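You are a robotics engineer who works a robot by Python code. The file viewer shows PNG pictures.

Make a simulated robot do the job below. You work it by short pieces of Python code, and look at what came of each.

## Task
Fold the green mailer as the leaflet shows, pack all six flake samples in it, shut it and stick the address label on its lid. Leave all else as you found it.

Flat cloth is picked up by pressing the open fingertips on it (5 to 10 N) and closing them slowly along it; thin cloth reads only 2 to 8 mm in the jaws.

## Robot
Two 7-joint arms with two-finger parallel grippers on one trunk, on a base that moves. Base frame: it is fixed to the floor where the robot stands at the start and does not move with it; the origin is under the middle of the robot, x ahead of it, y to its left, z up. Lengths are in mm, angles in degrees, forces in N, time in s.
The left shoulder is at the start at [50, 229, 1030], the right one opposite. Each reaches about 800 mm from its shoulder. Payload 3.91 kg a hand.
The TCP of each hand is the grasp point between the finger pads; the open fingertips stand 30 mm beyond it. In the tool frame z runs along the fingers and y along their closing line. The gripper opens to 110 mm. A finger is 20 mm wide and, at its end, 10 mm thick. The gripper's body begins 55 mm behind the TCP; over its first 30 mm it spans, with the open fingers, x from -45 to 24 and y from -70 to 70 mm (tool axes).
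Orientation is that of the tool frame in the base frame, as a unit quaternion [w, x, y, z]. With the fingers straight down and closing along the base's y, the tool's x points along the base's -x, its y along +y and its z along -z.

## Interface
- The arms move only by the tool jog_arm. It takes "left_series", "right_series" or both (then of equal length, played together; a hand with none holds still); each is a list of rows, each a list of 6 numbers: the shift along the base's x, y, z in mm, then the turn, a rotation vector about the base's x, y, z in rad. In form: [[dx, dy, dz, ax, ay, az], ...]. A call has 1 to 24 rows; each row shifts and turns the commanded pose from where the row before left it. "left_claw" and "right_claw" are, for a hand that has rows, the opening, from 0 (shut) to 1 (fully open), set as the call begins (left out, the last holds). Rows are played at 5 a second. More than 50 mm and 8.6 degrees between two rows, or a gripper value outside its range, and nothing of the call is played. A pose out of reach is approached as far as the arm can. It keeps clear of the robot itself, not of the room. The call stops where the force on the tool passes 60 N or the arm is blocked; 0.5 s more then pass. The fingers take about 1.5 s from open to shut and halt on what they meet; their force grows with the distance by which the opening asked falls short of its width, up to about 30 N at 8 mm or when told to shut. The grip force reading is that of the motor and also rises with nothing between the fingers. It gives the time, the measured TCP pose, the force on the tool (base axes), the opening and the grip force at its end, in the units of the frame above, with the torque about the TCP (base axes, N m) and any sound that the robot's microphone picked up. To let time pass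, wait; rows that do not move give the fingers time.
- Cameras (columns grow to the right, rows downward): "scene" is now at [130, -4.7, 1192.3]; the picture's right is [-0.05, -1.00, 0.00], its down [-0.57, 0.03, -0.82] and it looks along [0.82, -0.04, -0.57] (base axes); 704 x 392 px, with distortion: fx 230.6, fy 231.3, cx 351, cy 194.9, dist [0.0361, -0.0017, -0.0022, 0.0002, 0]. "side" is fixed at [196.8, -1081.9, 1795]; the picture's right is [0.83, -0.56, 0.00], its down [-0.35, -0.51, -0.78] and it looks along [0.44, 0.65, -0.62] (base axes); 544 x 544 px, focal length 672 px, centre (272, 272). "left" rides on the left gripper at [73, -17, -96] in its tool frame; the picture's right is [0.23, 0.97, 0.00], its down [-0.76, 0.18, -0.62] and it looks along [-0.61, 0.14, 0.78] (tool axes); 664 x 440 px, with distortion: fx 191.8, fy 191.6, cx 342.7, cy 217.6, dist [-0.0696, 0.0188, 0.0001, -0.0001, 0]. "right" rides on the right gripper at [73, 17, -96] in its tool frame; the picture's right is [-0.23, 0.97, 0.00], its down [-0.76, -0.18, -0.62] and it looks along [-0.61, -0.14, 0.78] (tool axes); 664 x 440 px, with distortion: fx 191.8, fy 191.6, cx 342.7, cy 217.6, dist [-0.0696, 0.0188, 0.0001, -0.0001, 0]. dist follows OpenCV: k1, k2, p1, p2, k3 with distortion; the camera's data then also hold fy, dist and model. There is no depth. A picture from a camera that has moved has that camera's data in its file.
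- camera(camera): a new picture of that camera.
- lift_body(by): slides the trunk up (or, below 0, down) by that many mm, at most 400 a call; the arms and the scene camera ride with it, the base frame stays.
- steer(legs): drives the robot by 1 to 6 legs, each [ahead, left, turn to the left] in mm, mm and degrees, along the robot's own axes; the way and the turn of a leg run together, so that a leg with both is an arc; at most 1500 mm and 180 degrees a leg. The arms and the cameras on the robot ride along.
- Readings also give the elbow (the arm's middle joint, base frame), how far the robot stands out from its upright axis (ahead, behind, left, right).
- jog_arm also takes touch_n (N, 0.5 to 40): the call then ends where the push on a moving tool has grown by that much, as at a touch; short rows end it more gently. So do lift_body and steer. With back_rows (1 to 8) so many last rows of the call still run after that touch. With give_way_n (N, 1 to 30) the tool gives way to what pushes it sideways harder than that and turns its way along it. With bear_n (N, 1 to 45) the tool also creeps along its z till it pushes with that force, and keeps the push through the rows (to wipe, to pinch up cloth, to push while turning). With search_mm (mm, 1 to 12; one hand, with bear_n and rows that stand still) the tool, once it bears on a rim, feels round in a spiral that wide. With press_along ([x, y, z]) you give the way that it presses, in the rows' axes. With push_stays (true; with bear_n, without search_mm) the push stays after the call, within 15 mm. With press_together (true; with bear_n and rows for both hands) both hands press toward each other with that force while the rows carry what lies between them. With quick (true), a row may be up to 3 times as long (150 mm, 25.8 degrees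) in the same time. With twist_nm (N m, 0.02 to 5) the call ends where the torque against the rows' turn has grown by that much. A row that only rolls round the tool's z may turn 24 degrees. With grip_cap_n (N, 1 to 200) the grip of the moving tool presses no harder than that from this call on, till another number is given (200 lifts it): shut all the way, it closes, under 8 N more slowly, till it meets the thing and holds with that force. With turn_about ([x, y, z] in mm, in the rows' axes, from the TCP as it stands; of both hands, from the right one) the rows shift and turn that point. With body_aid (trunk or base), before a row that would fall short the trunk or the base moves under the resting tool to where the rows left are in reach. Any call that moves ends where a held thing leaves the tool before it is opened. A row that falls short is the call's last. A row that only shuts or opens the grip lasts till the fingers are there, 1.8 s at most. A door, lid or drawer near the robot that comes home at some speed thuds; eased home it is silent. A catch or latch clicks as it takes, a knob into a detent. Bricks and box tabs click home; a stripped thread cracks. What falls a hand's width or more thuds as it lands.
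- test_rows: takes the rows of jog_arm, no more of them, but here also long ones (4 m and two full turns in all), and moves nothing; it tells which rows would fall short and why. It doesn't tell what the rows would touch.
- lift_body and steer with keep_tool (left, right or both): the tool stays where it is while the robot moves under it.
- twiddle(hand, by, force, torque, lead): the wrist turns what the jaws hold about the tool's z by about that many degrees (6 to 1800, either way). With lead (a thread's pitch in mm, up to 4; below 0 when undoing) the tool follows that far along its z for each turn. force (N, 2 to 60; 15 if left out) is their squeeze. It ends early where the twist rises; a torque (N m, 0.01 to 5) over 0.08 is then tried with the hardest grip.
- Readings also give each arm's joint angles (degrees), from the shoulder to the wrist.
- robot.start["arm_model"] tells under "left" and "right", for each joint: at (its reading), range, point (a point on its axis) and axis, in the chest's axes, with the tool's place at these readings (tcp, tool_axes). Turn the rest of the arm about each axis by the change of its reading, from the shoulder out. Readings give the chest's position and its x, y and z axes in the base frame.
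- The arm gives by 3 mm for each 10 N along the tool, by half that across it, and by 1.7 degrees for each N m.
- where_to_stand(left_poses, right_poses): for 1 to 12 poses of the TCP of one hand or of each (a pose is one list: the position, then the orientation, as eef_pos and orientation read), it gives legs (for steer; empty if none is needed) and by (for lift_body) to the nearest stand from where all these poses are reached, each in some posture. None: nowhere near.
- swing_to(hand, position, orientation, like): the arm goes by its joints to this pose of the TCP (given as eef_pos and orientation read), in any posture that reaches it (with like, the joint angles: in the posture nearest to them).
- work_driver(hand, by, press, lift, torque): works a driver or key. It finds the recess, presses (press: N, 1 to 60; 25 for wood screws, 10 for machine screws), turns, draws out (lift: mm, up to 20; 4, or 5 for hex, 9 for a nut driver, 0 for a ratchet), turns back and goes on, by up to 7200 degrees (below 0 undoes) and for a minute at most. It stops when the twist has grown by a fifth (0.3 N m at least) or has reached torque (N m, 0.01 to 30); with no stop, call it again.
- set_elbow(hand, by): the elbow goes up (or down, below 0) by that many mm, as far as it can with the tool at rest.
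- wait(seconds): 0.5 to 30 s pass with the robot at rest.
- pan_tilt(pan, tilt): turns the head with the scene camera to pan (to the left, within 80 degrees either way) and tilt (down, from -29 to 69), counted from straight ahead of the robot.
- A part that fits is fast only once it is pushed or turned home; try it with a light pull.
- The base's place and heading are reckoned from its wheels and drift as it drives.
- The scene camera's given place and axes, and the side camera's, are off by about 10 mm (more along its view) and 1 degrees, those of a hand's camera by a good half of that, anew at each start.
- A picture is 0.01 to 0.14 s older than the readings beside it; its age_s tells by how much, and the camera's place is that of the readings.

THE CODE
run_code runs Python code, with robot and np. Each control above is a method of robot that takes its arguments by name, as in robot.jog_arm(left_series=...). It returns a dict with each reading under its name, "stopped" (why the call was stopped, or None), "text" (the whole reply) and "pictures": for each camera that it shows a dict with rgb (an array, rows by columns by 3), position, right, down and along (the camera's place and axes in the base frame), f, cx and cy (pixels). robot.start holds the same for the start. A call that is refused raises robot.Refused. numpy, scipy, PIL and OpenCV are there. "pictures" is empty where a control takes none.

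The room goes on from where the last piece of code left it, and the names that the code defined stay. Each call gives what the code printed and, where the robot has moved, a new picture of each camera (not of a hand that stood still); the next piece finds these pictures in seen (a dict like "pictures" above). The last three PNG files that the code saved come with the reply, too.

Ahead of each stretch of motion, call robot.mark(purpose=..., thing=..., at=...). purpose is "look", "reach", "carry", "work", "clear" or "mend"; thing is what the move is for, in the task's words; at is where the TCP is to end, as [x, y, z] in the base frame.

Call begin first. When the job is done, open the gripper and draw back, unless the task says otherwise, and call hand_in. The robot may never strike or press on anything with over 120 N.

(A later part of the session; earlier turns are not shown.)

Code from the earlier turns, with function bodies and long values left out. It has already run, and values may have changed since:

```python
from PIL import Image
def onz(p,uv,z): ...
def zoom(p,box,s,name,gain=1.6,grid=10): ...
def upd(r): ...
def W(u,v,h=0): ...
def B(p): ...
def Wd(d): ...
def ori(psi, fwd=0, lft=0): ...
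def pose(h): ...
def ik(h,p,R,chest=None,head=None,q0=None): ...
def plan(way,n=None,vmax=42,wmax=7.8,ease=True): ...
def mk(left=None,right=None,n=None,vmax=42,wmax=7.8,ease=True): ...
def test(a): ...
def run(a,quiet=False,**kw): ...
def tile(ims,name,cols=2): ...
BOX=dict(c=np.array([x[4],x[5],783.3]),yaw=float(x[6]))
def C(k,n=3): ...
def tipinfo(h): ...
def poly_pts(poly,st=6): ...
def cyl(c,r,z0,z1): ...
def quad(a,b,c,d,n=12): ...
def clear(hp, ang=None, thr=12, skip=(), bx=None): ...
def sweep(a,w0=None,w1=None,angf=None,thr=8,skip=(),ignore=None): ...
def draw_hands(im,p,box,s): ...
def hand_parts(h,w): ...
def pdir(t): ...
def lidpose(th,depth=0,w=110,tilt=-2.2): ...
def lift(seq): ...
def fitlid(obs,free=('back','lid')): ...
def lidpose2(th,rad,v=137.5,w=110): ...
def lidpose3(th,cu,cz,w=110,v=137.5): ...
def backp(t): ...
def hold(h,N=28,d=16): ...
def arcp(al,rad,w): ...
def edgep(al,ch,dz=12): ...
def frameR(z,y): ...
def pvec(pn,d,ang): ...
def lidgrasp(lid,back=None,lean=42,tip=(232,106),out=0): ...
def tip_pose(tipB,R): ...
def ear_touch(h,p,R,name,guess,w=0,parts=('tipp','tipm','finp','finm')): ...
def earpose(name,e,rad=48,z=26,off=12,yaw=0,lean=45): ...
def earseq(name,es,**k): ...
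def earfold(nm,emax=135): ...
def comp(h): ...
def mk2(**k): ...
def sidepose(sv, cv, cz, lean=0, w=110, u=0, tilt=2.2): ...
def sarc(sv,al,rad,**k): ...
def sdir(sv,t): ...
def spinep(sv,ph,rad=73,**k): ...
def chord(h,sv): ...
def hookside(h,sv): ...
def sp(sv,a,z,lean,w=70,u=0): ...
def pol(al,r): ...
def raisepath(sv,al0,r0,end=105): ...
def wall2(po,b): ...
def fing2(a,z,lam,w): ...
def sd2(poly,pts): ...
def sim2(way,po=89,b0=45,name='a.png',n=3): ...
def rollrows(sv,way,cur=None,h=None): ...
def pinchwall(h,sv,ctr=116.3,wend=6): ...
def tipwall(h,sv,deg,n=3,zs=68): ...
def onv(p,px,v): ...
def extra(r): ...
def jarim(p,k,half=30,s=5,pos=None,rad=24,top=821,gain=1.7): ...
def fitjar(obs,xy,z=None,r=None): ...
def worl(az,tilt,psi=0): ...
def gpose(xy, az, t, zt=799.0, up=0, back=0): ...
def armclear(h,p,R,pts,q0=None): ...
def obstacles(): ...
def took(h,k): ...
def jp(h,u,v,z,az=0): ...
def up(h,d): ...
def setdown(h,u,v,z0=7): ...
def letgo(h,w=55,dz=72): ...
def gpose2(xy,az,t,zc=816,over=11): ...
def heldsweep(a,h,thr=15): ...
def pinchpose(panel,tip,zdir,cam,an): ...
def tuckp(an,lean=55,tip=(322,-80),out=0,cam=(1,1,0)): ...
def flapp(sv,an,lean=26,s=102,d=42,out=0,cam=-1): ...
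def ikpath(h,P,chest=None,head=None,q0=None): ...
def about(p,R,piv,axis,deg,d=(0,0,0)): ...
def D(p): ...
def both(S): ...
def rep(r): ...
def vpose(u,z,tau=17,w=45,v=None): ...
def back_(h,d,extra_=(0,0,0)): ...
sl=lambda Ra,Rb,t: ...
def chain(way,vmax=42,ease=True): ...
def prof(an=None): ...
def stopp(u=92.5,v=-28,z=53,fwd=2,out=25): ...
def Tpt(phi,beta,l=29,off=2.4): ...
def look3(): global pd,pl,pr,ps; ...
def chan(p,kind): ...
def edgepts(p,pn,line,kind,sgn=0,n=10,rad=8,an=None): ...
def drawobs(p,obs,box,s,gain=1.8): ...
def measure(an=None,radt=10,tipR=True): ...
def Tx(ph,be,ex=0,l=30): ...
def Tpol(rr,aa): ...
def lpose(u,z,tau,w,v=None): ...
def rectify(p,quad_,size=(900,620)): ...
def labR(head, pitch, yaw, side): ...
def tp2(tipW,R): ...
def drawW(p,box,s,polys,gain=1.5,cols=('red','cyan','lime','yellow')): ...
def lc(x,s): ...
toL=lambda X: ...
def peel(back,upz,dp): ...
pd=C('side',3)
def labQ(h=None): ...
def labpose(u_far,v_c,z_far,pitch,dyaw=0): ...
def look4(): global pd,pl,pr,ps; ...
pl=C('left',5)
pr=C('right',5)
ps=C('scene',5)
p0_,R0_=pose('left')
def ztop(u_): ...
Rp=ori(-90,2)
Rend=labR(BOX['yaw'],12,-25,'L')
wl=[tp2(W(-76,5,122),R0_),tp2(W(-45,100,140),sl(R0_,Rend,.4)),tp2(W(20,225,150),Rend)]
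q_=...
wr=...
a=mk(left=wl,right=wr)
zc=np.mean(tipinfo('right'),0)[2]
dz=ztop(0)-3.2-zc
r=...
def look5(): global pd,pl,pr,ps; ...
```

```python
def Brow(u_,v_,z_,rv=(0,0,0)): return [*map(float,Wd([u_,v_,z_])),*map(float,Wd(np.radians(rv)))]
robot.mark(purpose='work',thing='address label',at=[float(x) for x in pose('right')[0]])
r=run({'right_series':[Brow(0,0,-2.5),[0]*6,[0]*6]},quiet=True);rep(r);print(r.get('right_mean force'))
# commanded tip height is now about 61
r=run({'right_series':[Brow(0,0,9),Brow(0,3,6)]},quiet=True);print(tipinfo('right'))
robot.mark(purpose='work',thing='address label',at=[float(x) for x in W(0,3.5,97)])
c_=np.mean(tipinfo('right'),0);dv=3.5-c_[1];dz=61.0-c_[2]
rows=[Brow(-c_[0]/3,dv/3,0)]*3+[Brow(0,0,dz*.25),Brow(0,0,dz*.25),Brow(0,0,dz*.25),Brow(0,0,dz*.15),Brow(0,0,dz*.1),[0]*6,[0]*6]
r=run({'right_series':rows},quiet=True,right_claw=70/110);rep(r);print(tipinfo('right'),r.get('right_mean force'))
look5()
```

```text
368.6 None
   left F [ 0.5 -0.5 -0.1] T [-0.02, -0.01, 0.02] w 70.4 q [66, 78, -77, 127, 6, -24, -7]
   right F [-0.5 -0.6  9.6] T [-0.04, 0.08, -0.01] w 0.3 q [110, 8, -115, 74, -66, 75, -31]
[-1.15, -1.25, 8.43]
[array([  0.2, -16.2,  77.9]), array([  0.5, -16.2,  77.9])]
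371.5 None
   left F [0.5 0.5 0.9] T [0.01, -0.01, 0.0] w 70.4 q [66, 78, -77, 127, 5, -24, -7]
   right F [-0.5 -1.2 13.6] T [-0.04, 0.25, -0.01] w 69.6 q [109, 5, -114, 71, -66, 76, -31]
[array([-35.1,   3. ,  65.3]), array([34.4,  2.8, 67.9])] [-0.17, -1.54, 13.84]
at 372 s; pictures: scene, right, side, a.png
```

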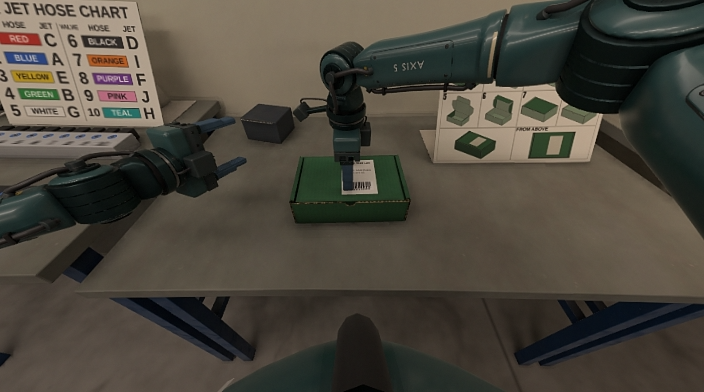

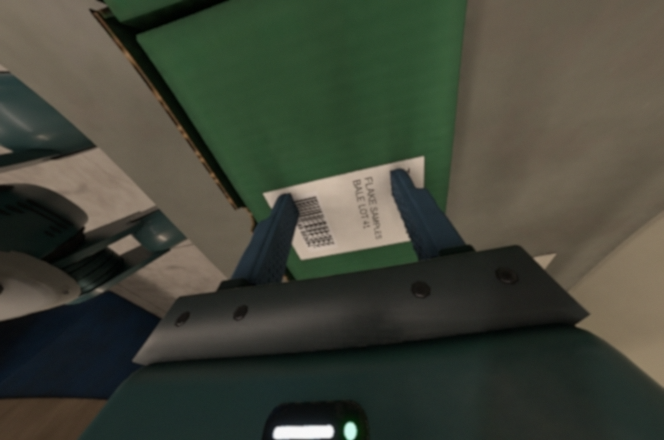

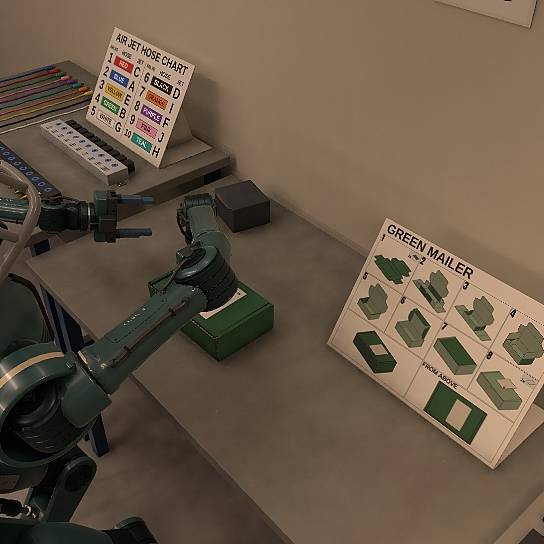

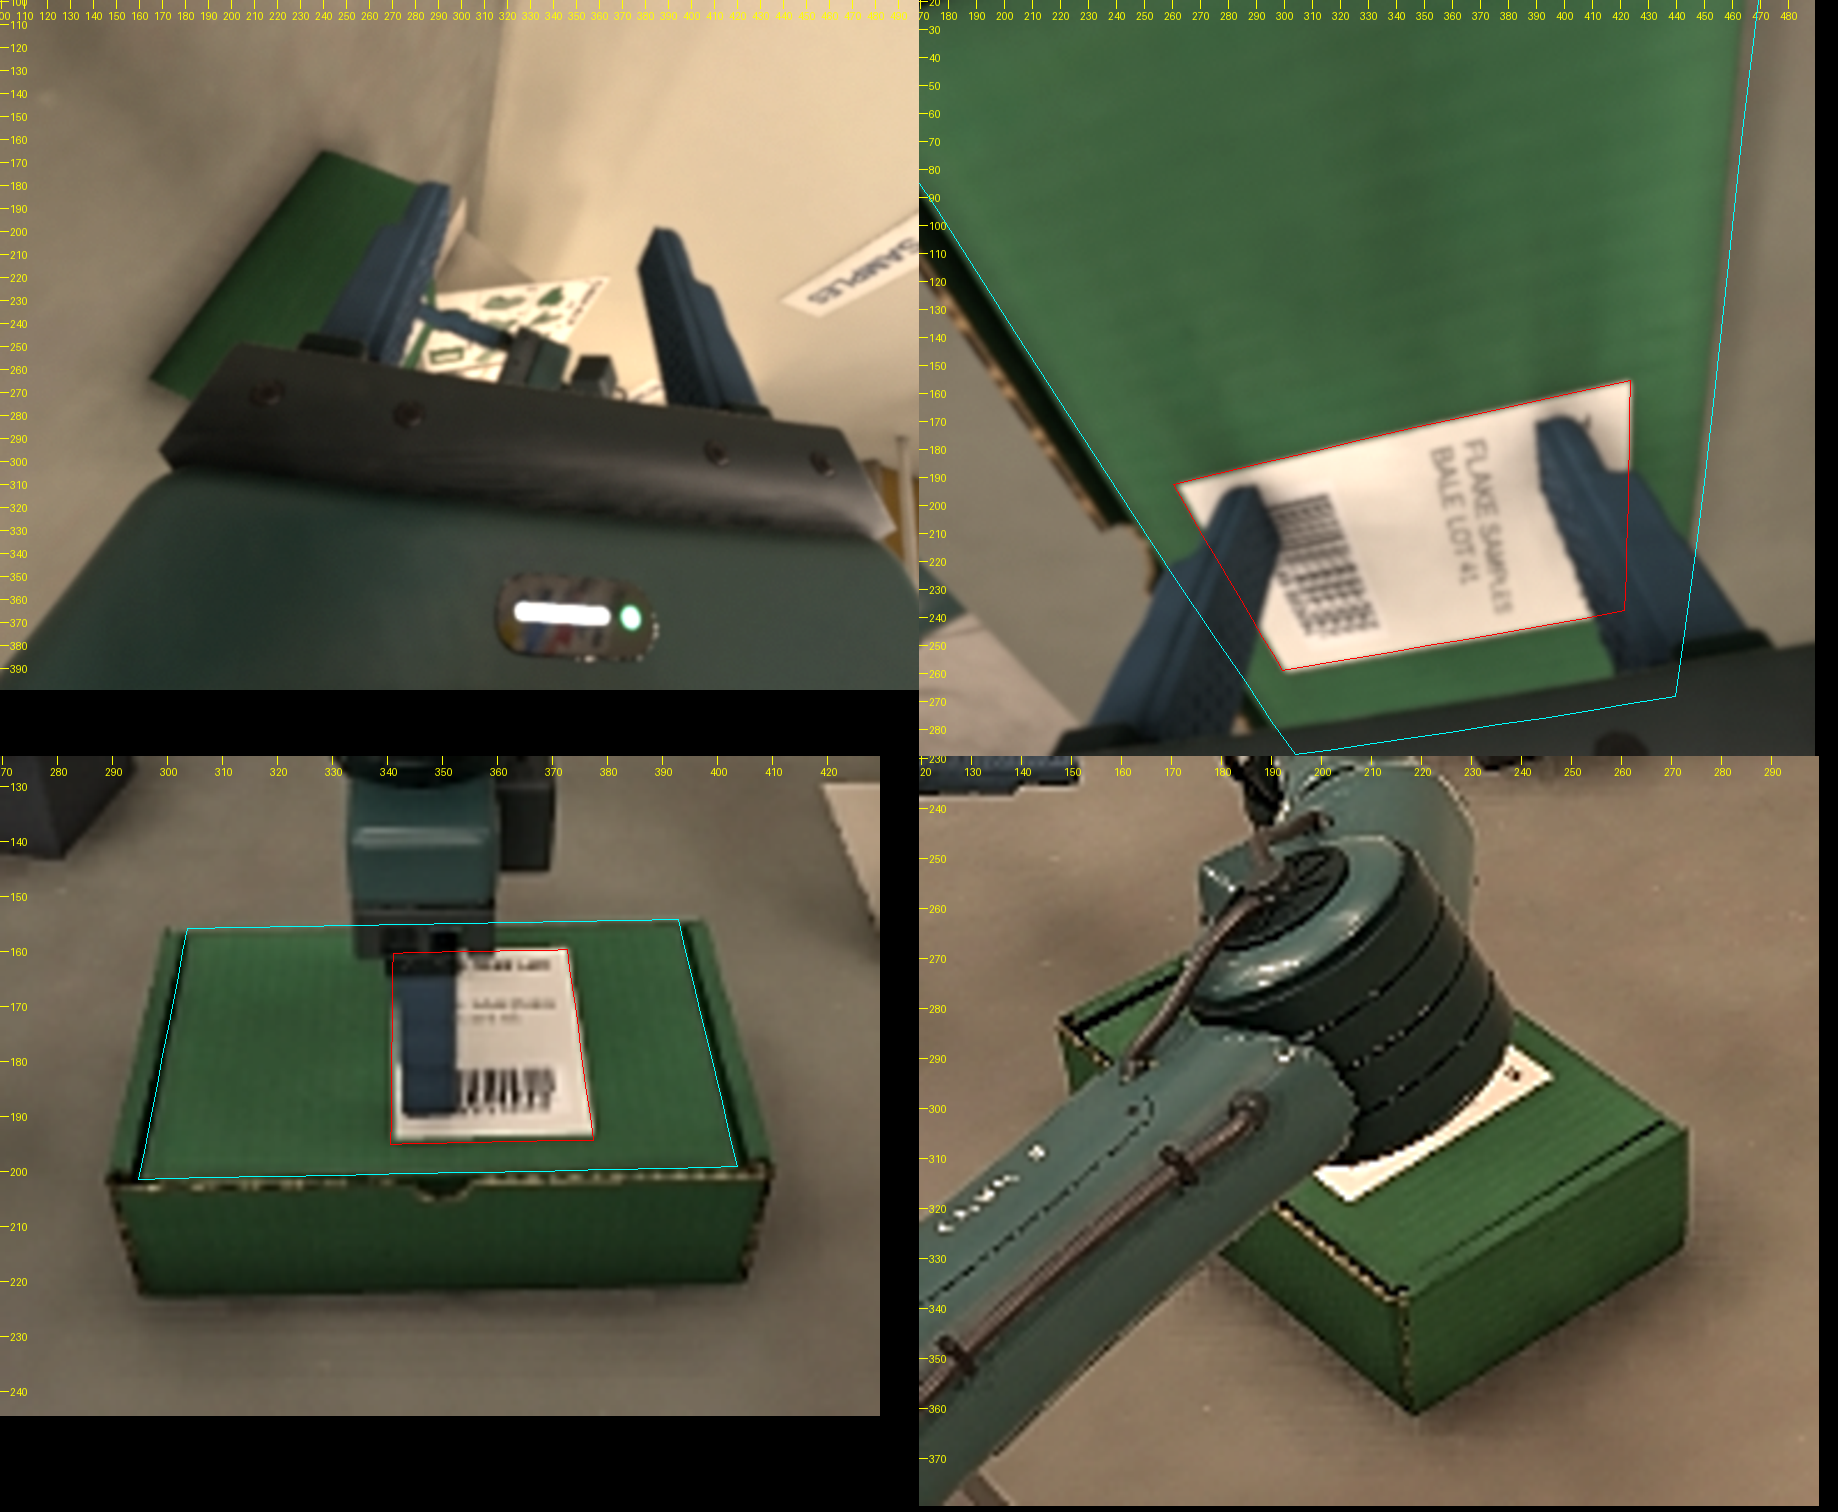

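```python
robot.mark(purpose='work',thing='address label',at=[float(x) for x in W(0,-44.5,97)])
rows=[Brow(0,0,10),Brow(0,-12,5,(0,.15,0)),Brow(0,-24,0,(0,.15,0)),Brow(0,-11.5,-4),Brow(0,0,-5.5),Brow(0,0,-3.5),Brow(0,0,-2),[0]*6,[0]*6]
r=run({'right_series':rows},quiet=True);rep(r);print(tipinfo('right'),r.get('right_mean force'))
look5()
```

```text
373.4 None
   left F [ 0.7 -0.6 -0.3] T [-0.0, -0.01, 0.04] w 70.4 q [66, 78, -77, 127, 5, -24, -7]
   right F [-1.6 -3.1 11.8] T [-0.02, 0.08, 0.04] w 69.7 q [111, 12, -116, 77, -66, 74, -33]
[array([-34.5, -45. ,  63.9]), array([ 35.1, -45.3,  66.3])] [-0.89, -2.71, 12.13]
at 373 s; pictures: scene, right, side, a.png
```

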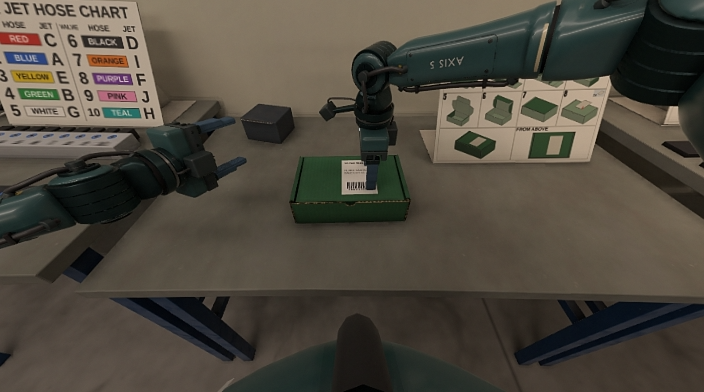

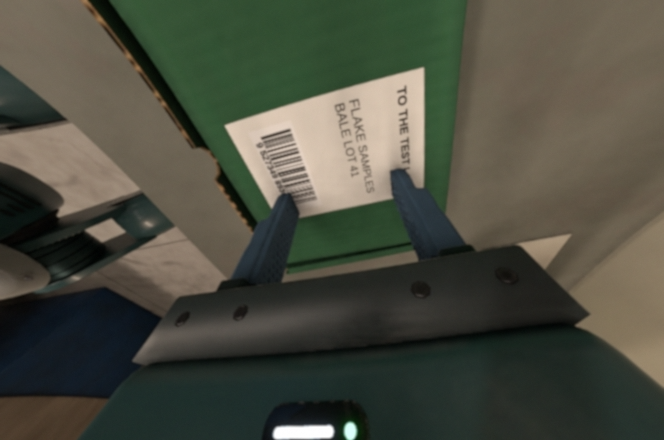

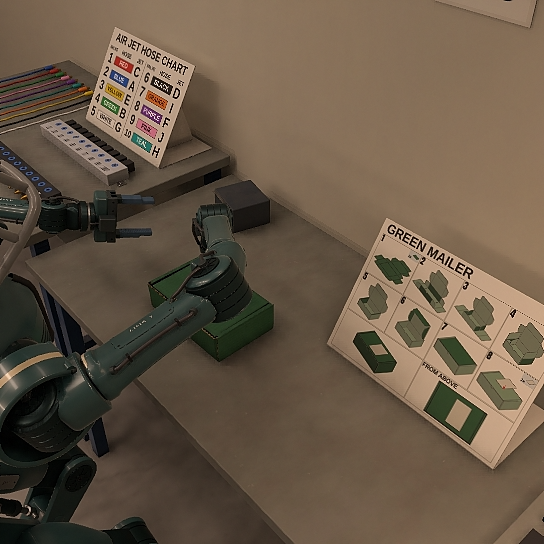

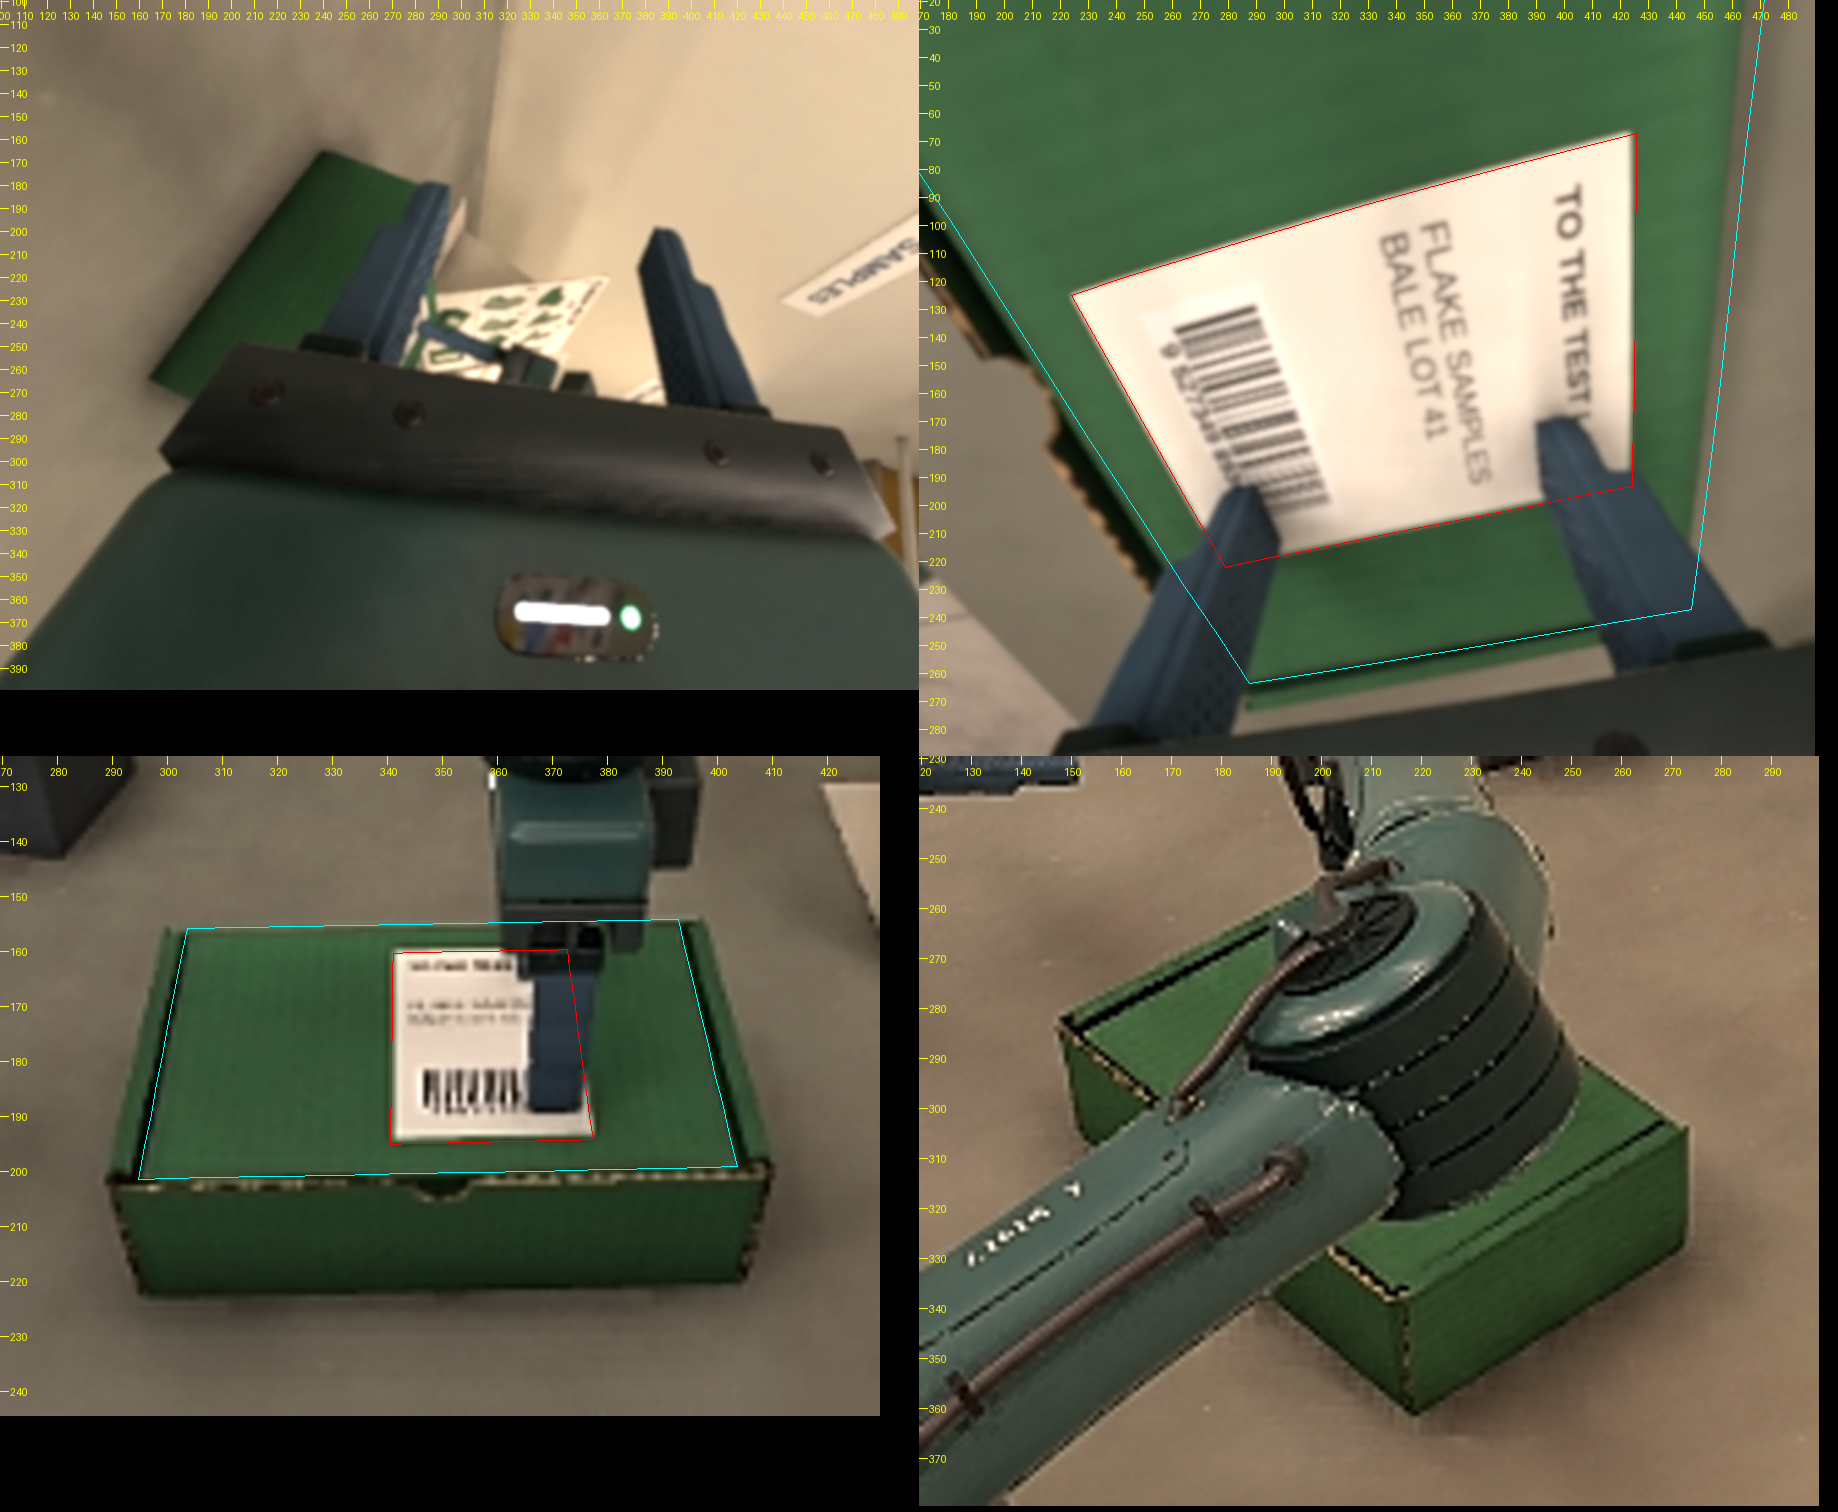

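```python
p0_,R0_=pose('right')
wr=[(p0_+[0,0,40],R0_),tip_pose((-45,-110,160),ori(-90,5)),tip_pose((-110,-215,185),ori(-90,10))]
a=mk2(right=wr);test(a)
robot.mark(purpose='clear',thing='green mailer',at=[float(x) for x in wr[-1][0]])
r=run(a,quiet=True);rep(r);print(tipinfo('right'),tipinfo('left'))
pl=C('left',5);pr=C('right',5);ps=C('scene',5);pd=C('side',5);PS1=ps
tile([zoom(ps,[270,125,430,245],5.8,None,1.7),zoom(pd,[120,230,300,380],5,None,1.7),zoom(pr,[200,0,600,260],2.3,None,1.4),zoom(pd,[330,310,530,470],4.5,None,1.5)],'a.png')
```

```text
8 rows: every row is in reach
375.5 None
   left F [ 0.2 -0.3 -0.1] T [-0.0, -0.02, -0.02] w 70.4 q [66, 78, -77, 127, 6, -24, -7]
   right F [ 0.6  0.2 -0.1] T [-0.0, -0.01, 0.03] w 69.7 q [136, 51, -116, 116, -69, 83, -32]
[array([-143.8, -213.6,  175.8]), array([ -75.1, -213.7,  187.7])] [array([ 11.8, 224.6, 116.7]), array([ 26.5, 225. , 185.5])]
at 375 s; pictures: scene, right, side, a.png
```

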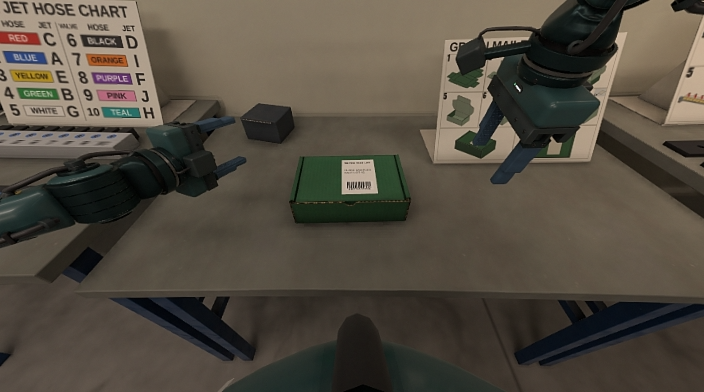

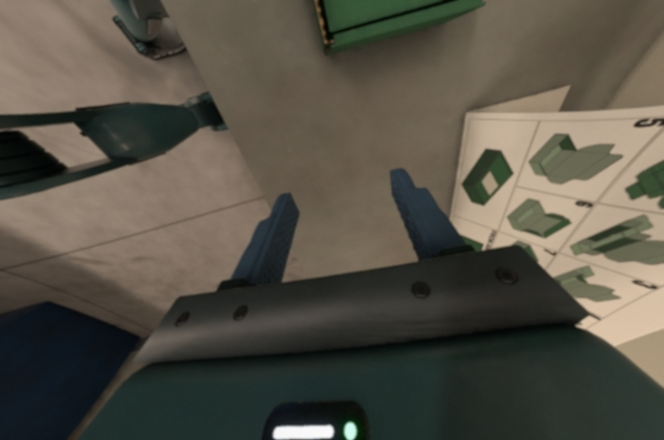

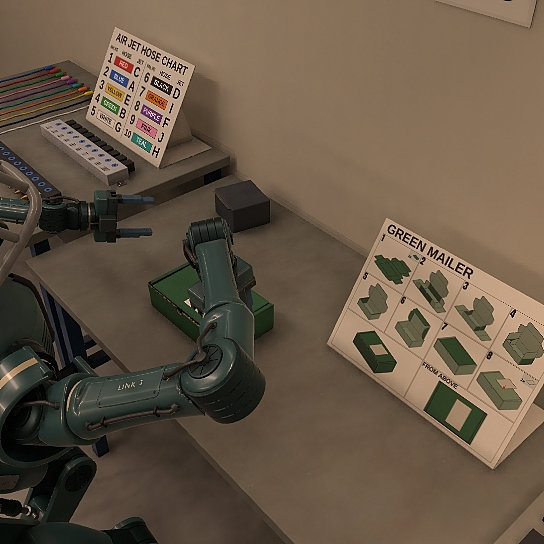

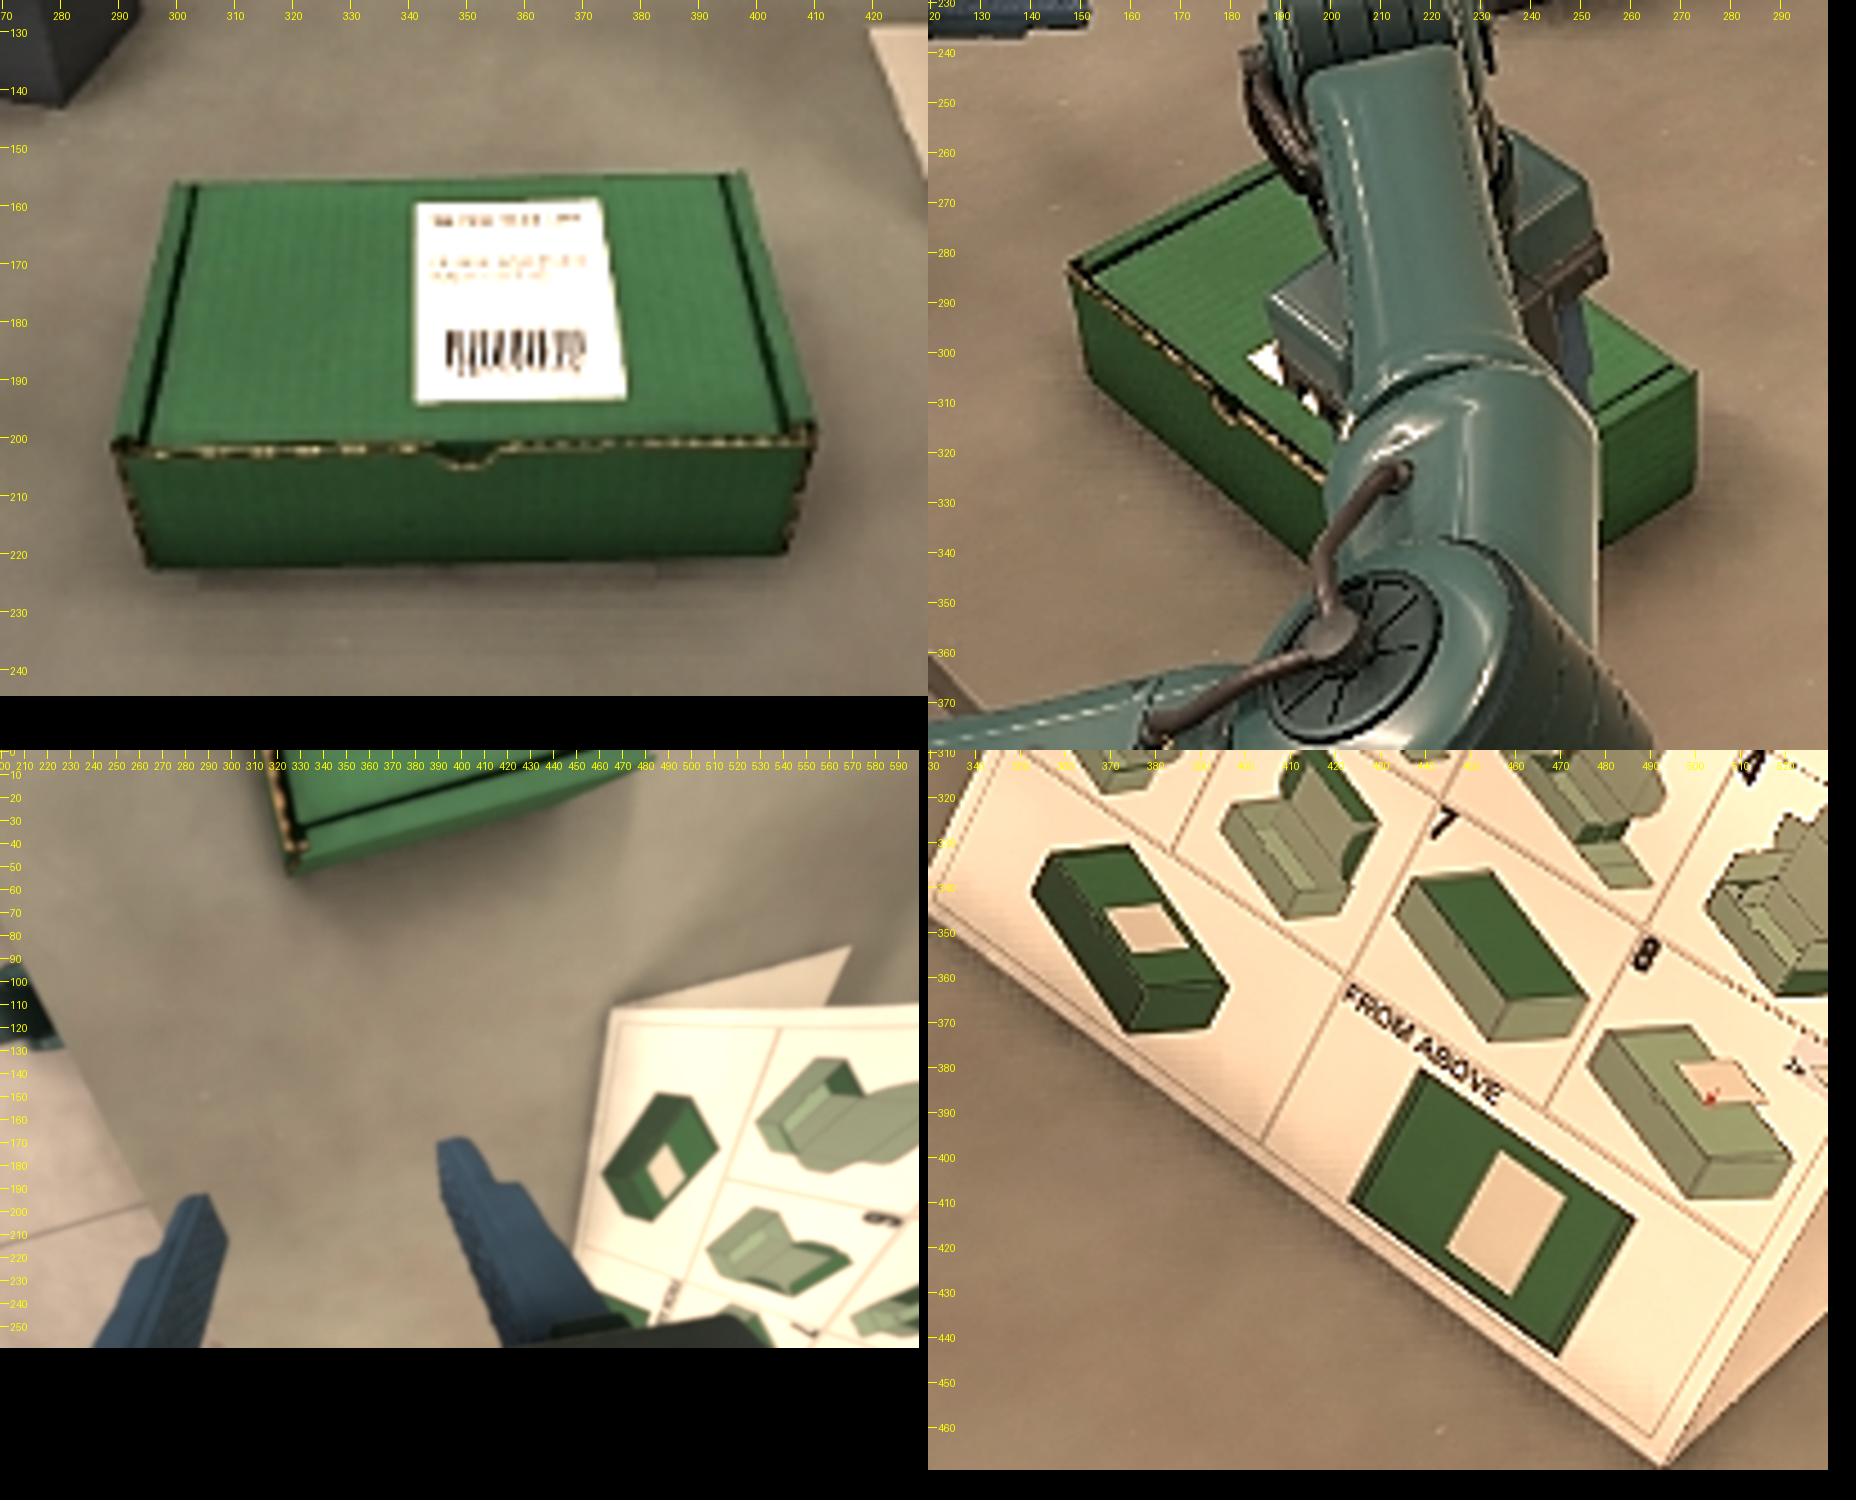

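```python
r=robot.wait(seconds=5);upd(r);extra(r)
ps=C('scene',5);pd=C('side',5)
d_=np.abs(ps['rgb'].astype(float)-PS1['rgb'].astype(float))[145:230,280:420].mean(2);print('change over the mailer: mean %.2f max %.1f'%(d_.mean(),d_.max()))
cs=[B(onz(ps,px,783.3+z_)) for px,z_ in(((341.3,194.2),65),((377.5,193.3),65),((372.8,159.0),68.8),((341.2,159.7),68.8))];print('label corners',cs,'centre',np.mean(cs,0))
s0=robot.start['pictures']['side']['rgb'].astype(np.uint8);s1=np.clip(pd['rgb'],0,255).astype(np.uint8)
df=np.clip(np.abs(s0.astype(float)-s1.astype(float))*3,0,255).astype(np.uint8)
tile([Image.fromarray(x) for x in(s0,s1,df)],'a.png',3)
```

```text
change over the mailer: mean 0.58 max 29.0
label corners [array([-56. ,  16.4,  65. ]), array([-55.6, -59.2,  65. ]), array([ 59.5, -59.3,  68.8]), array([59.2, 17.5, 68.8])] centre [  1.8 -21.2  66.9]
at 380 s; pictures: scene, side, a.png
```

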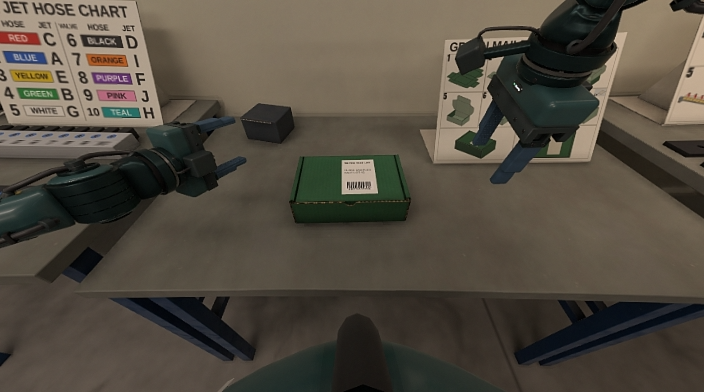

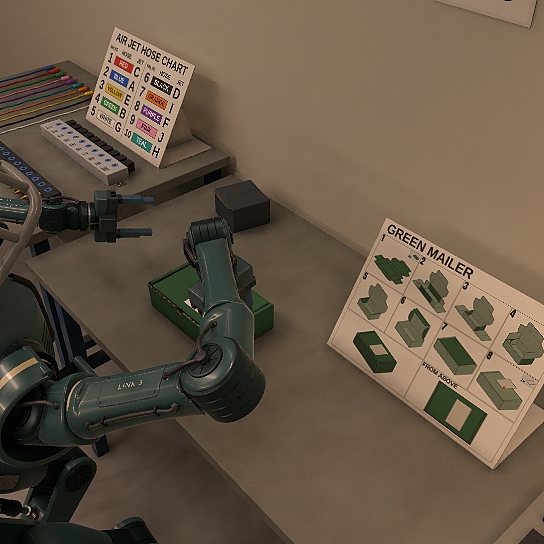

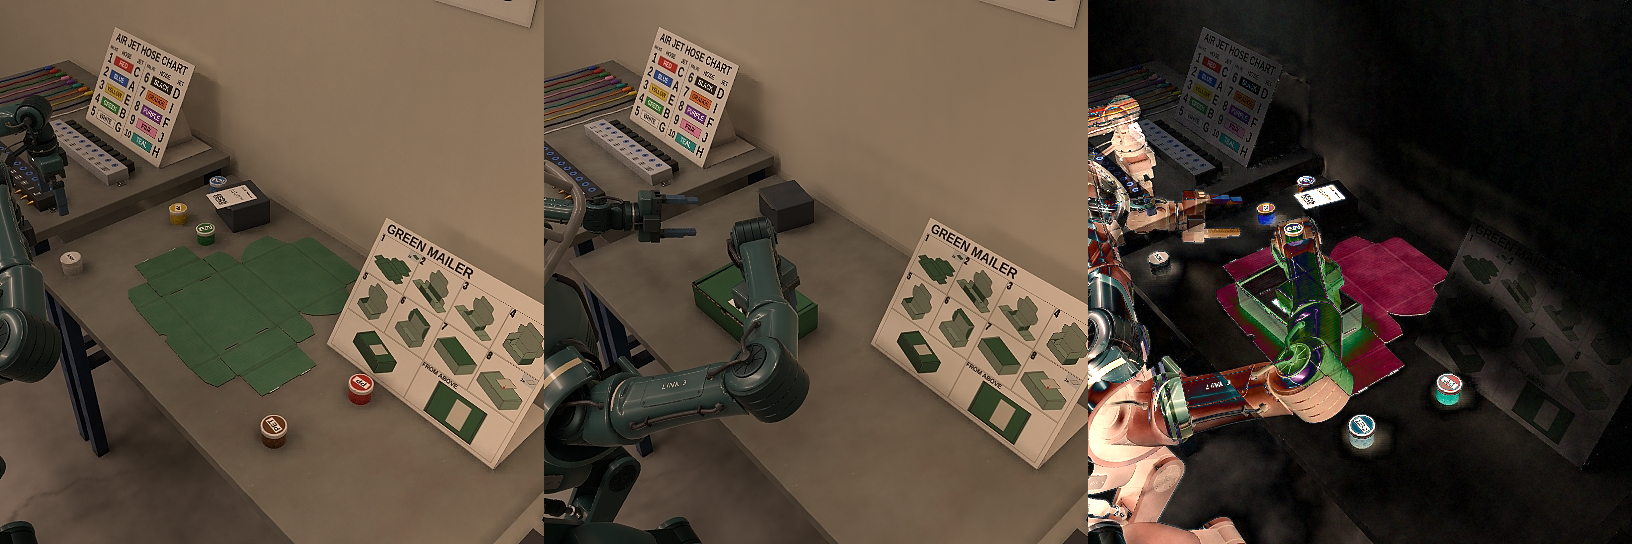

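Request:
hand_in()

```text
Handed in.
```

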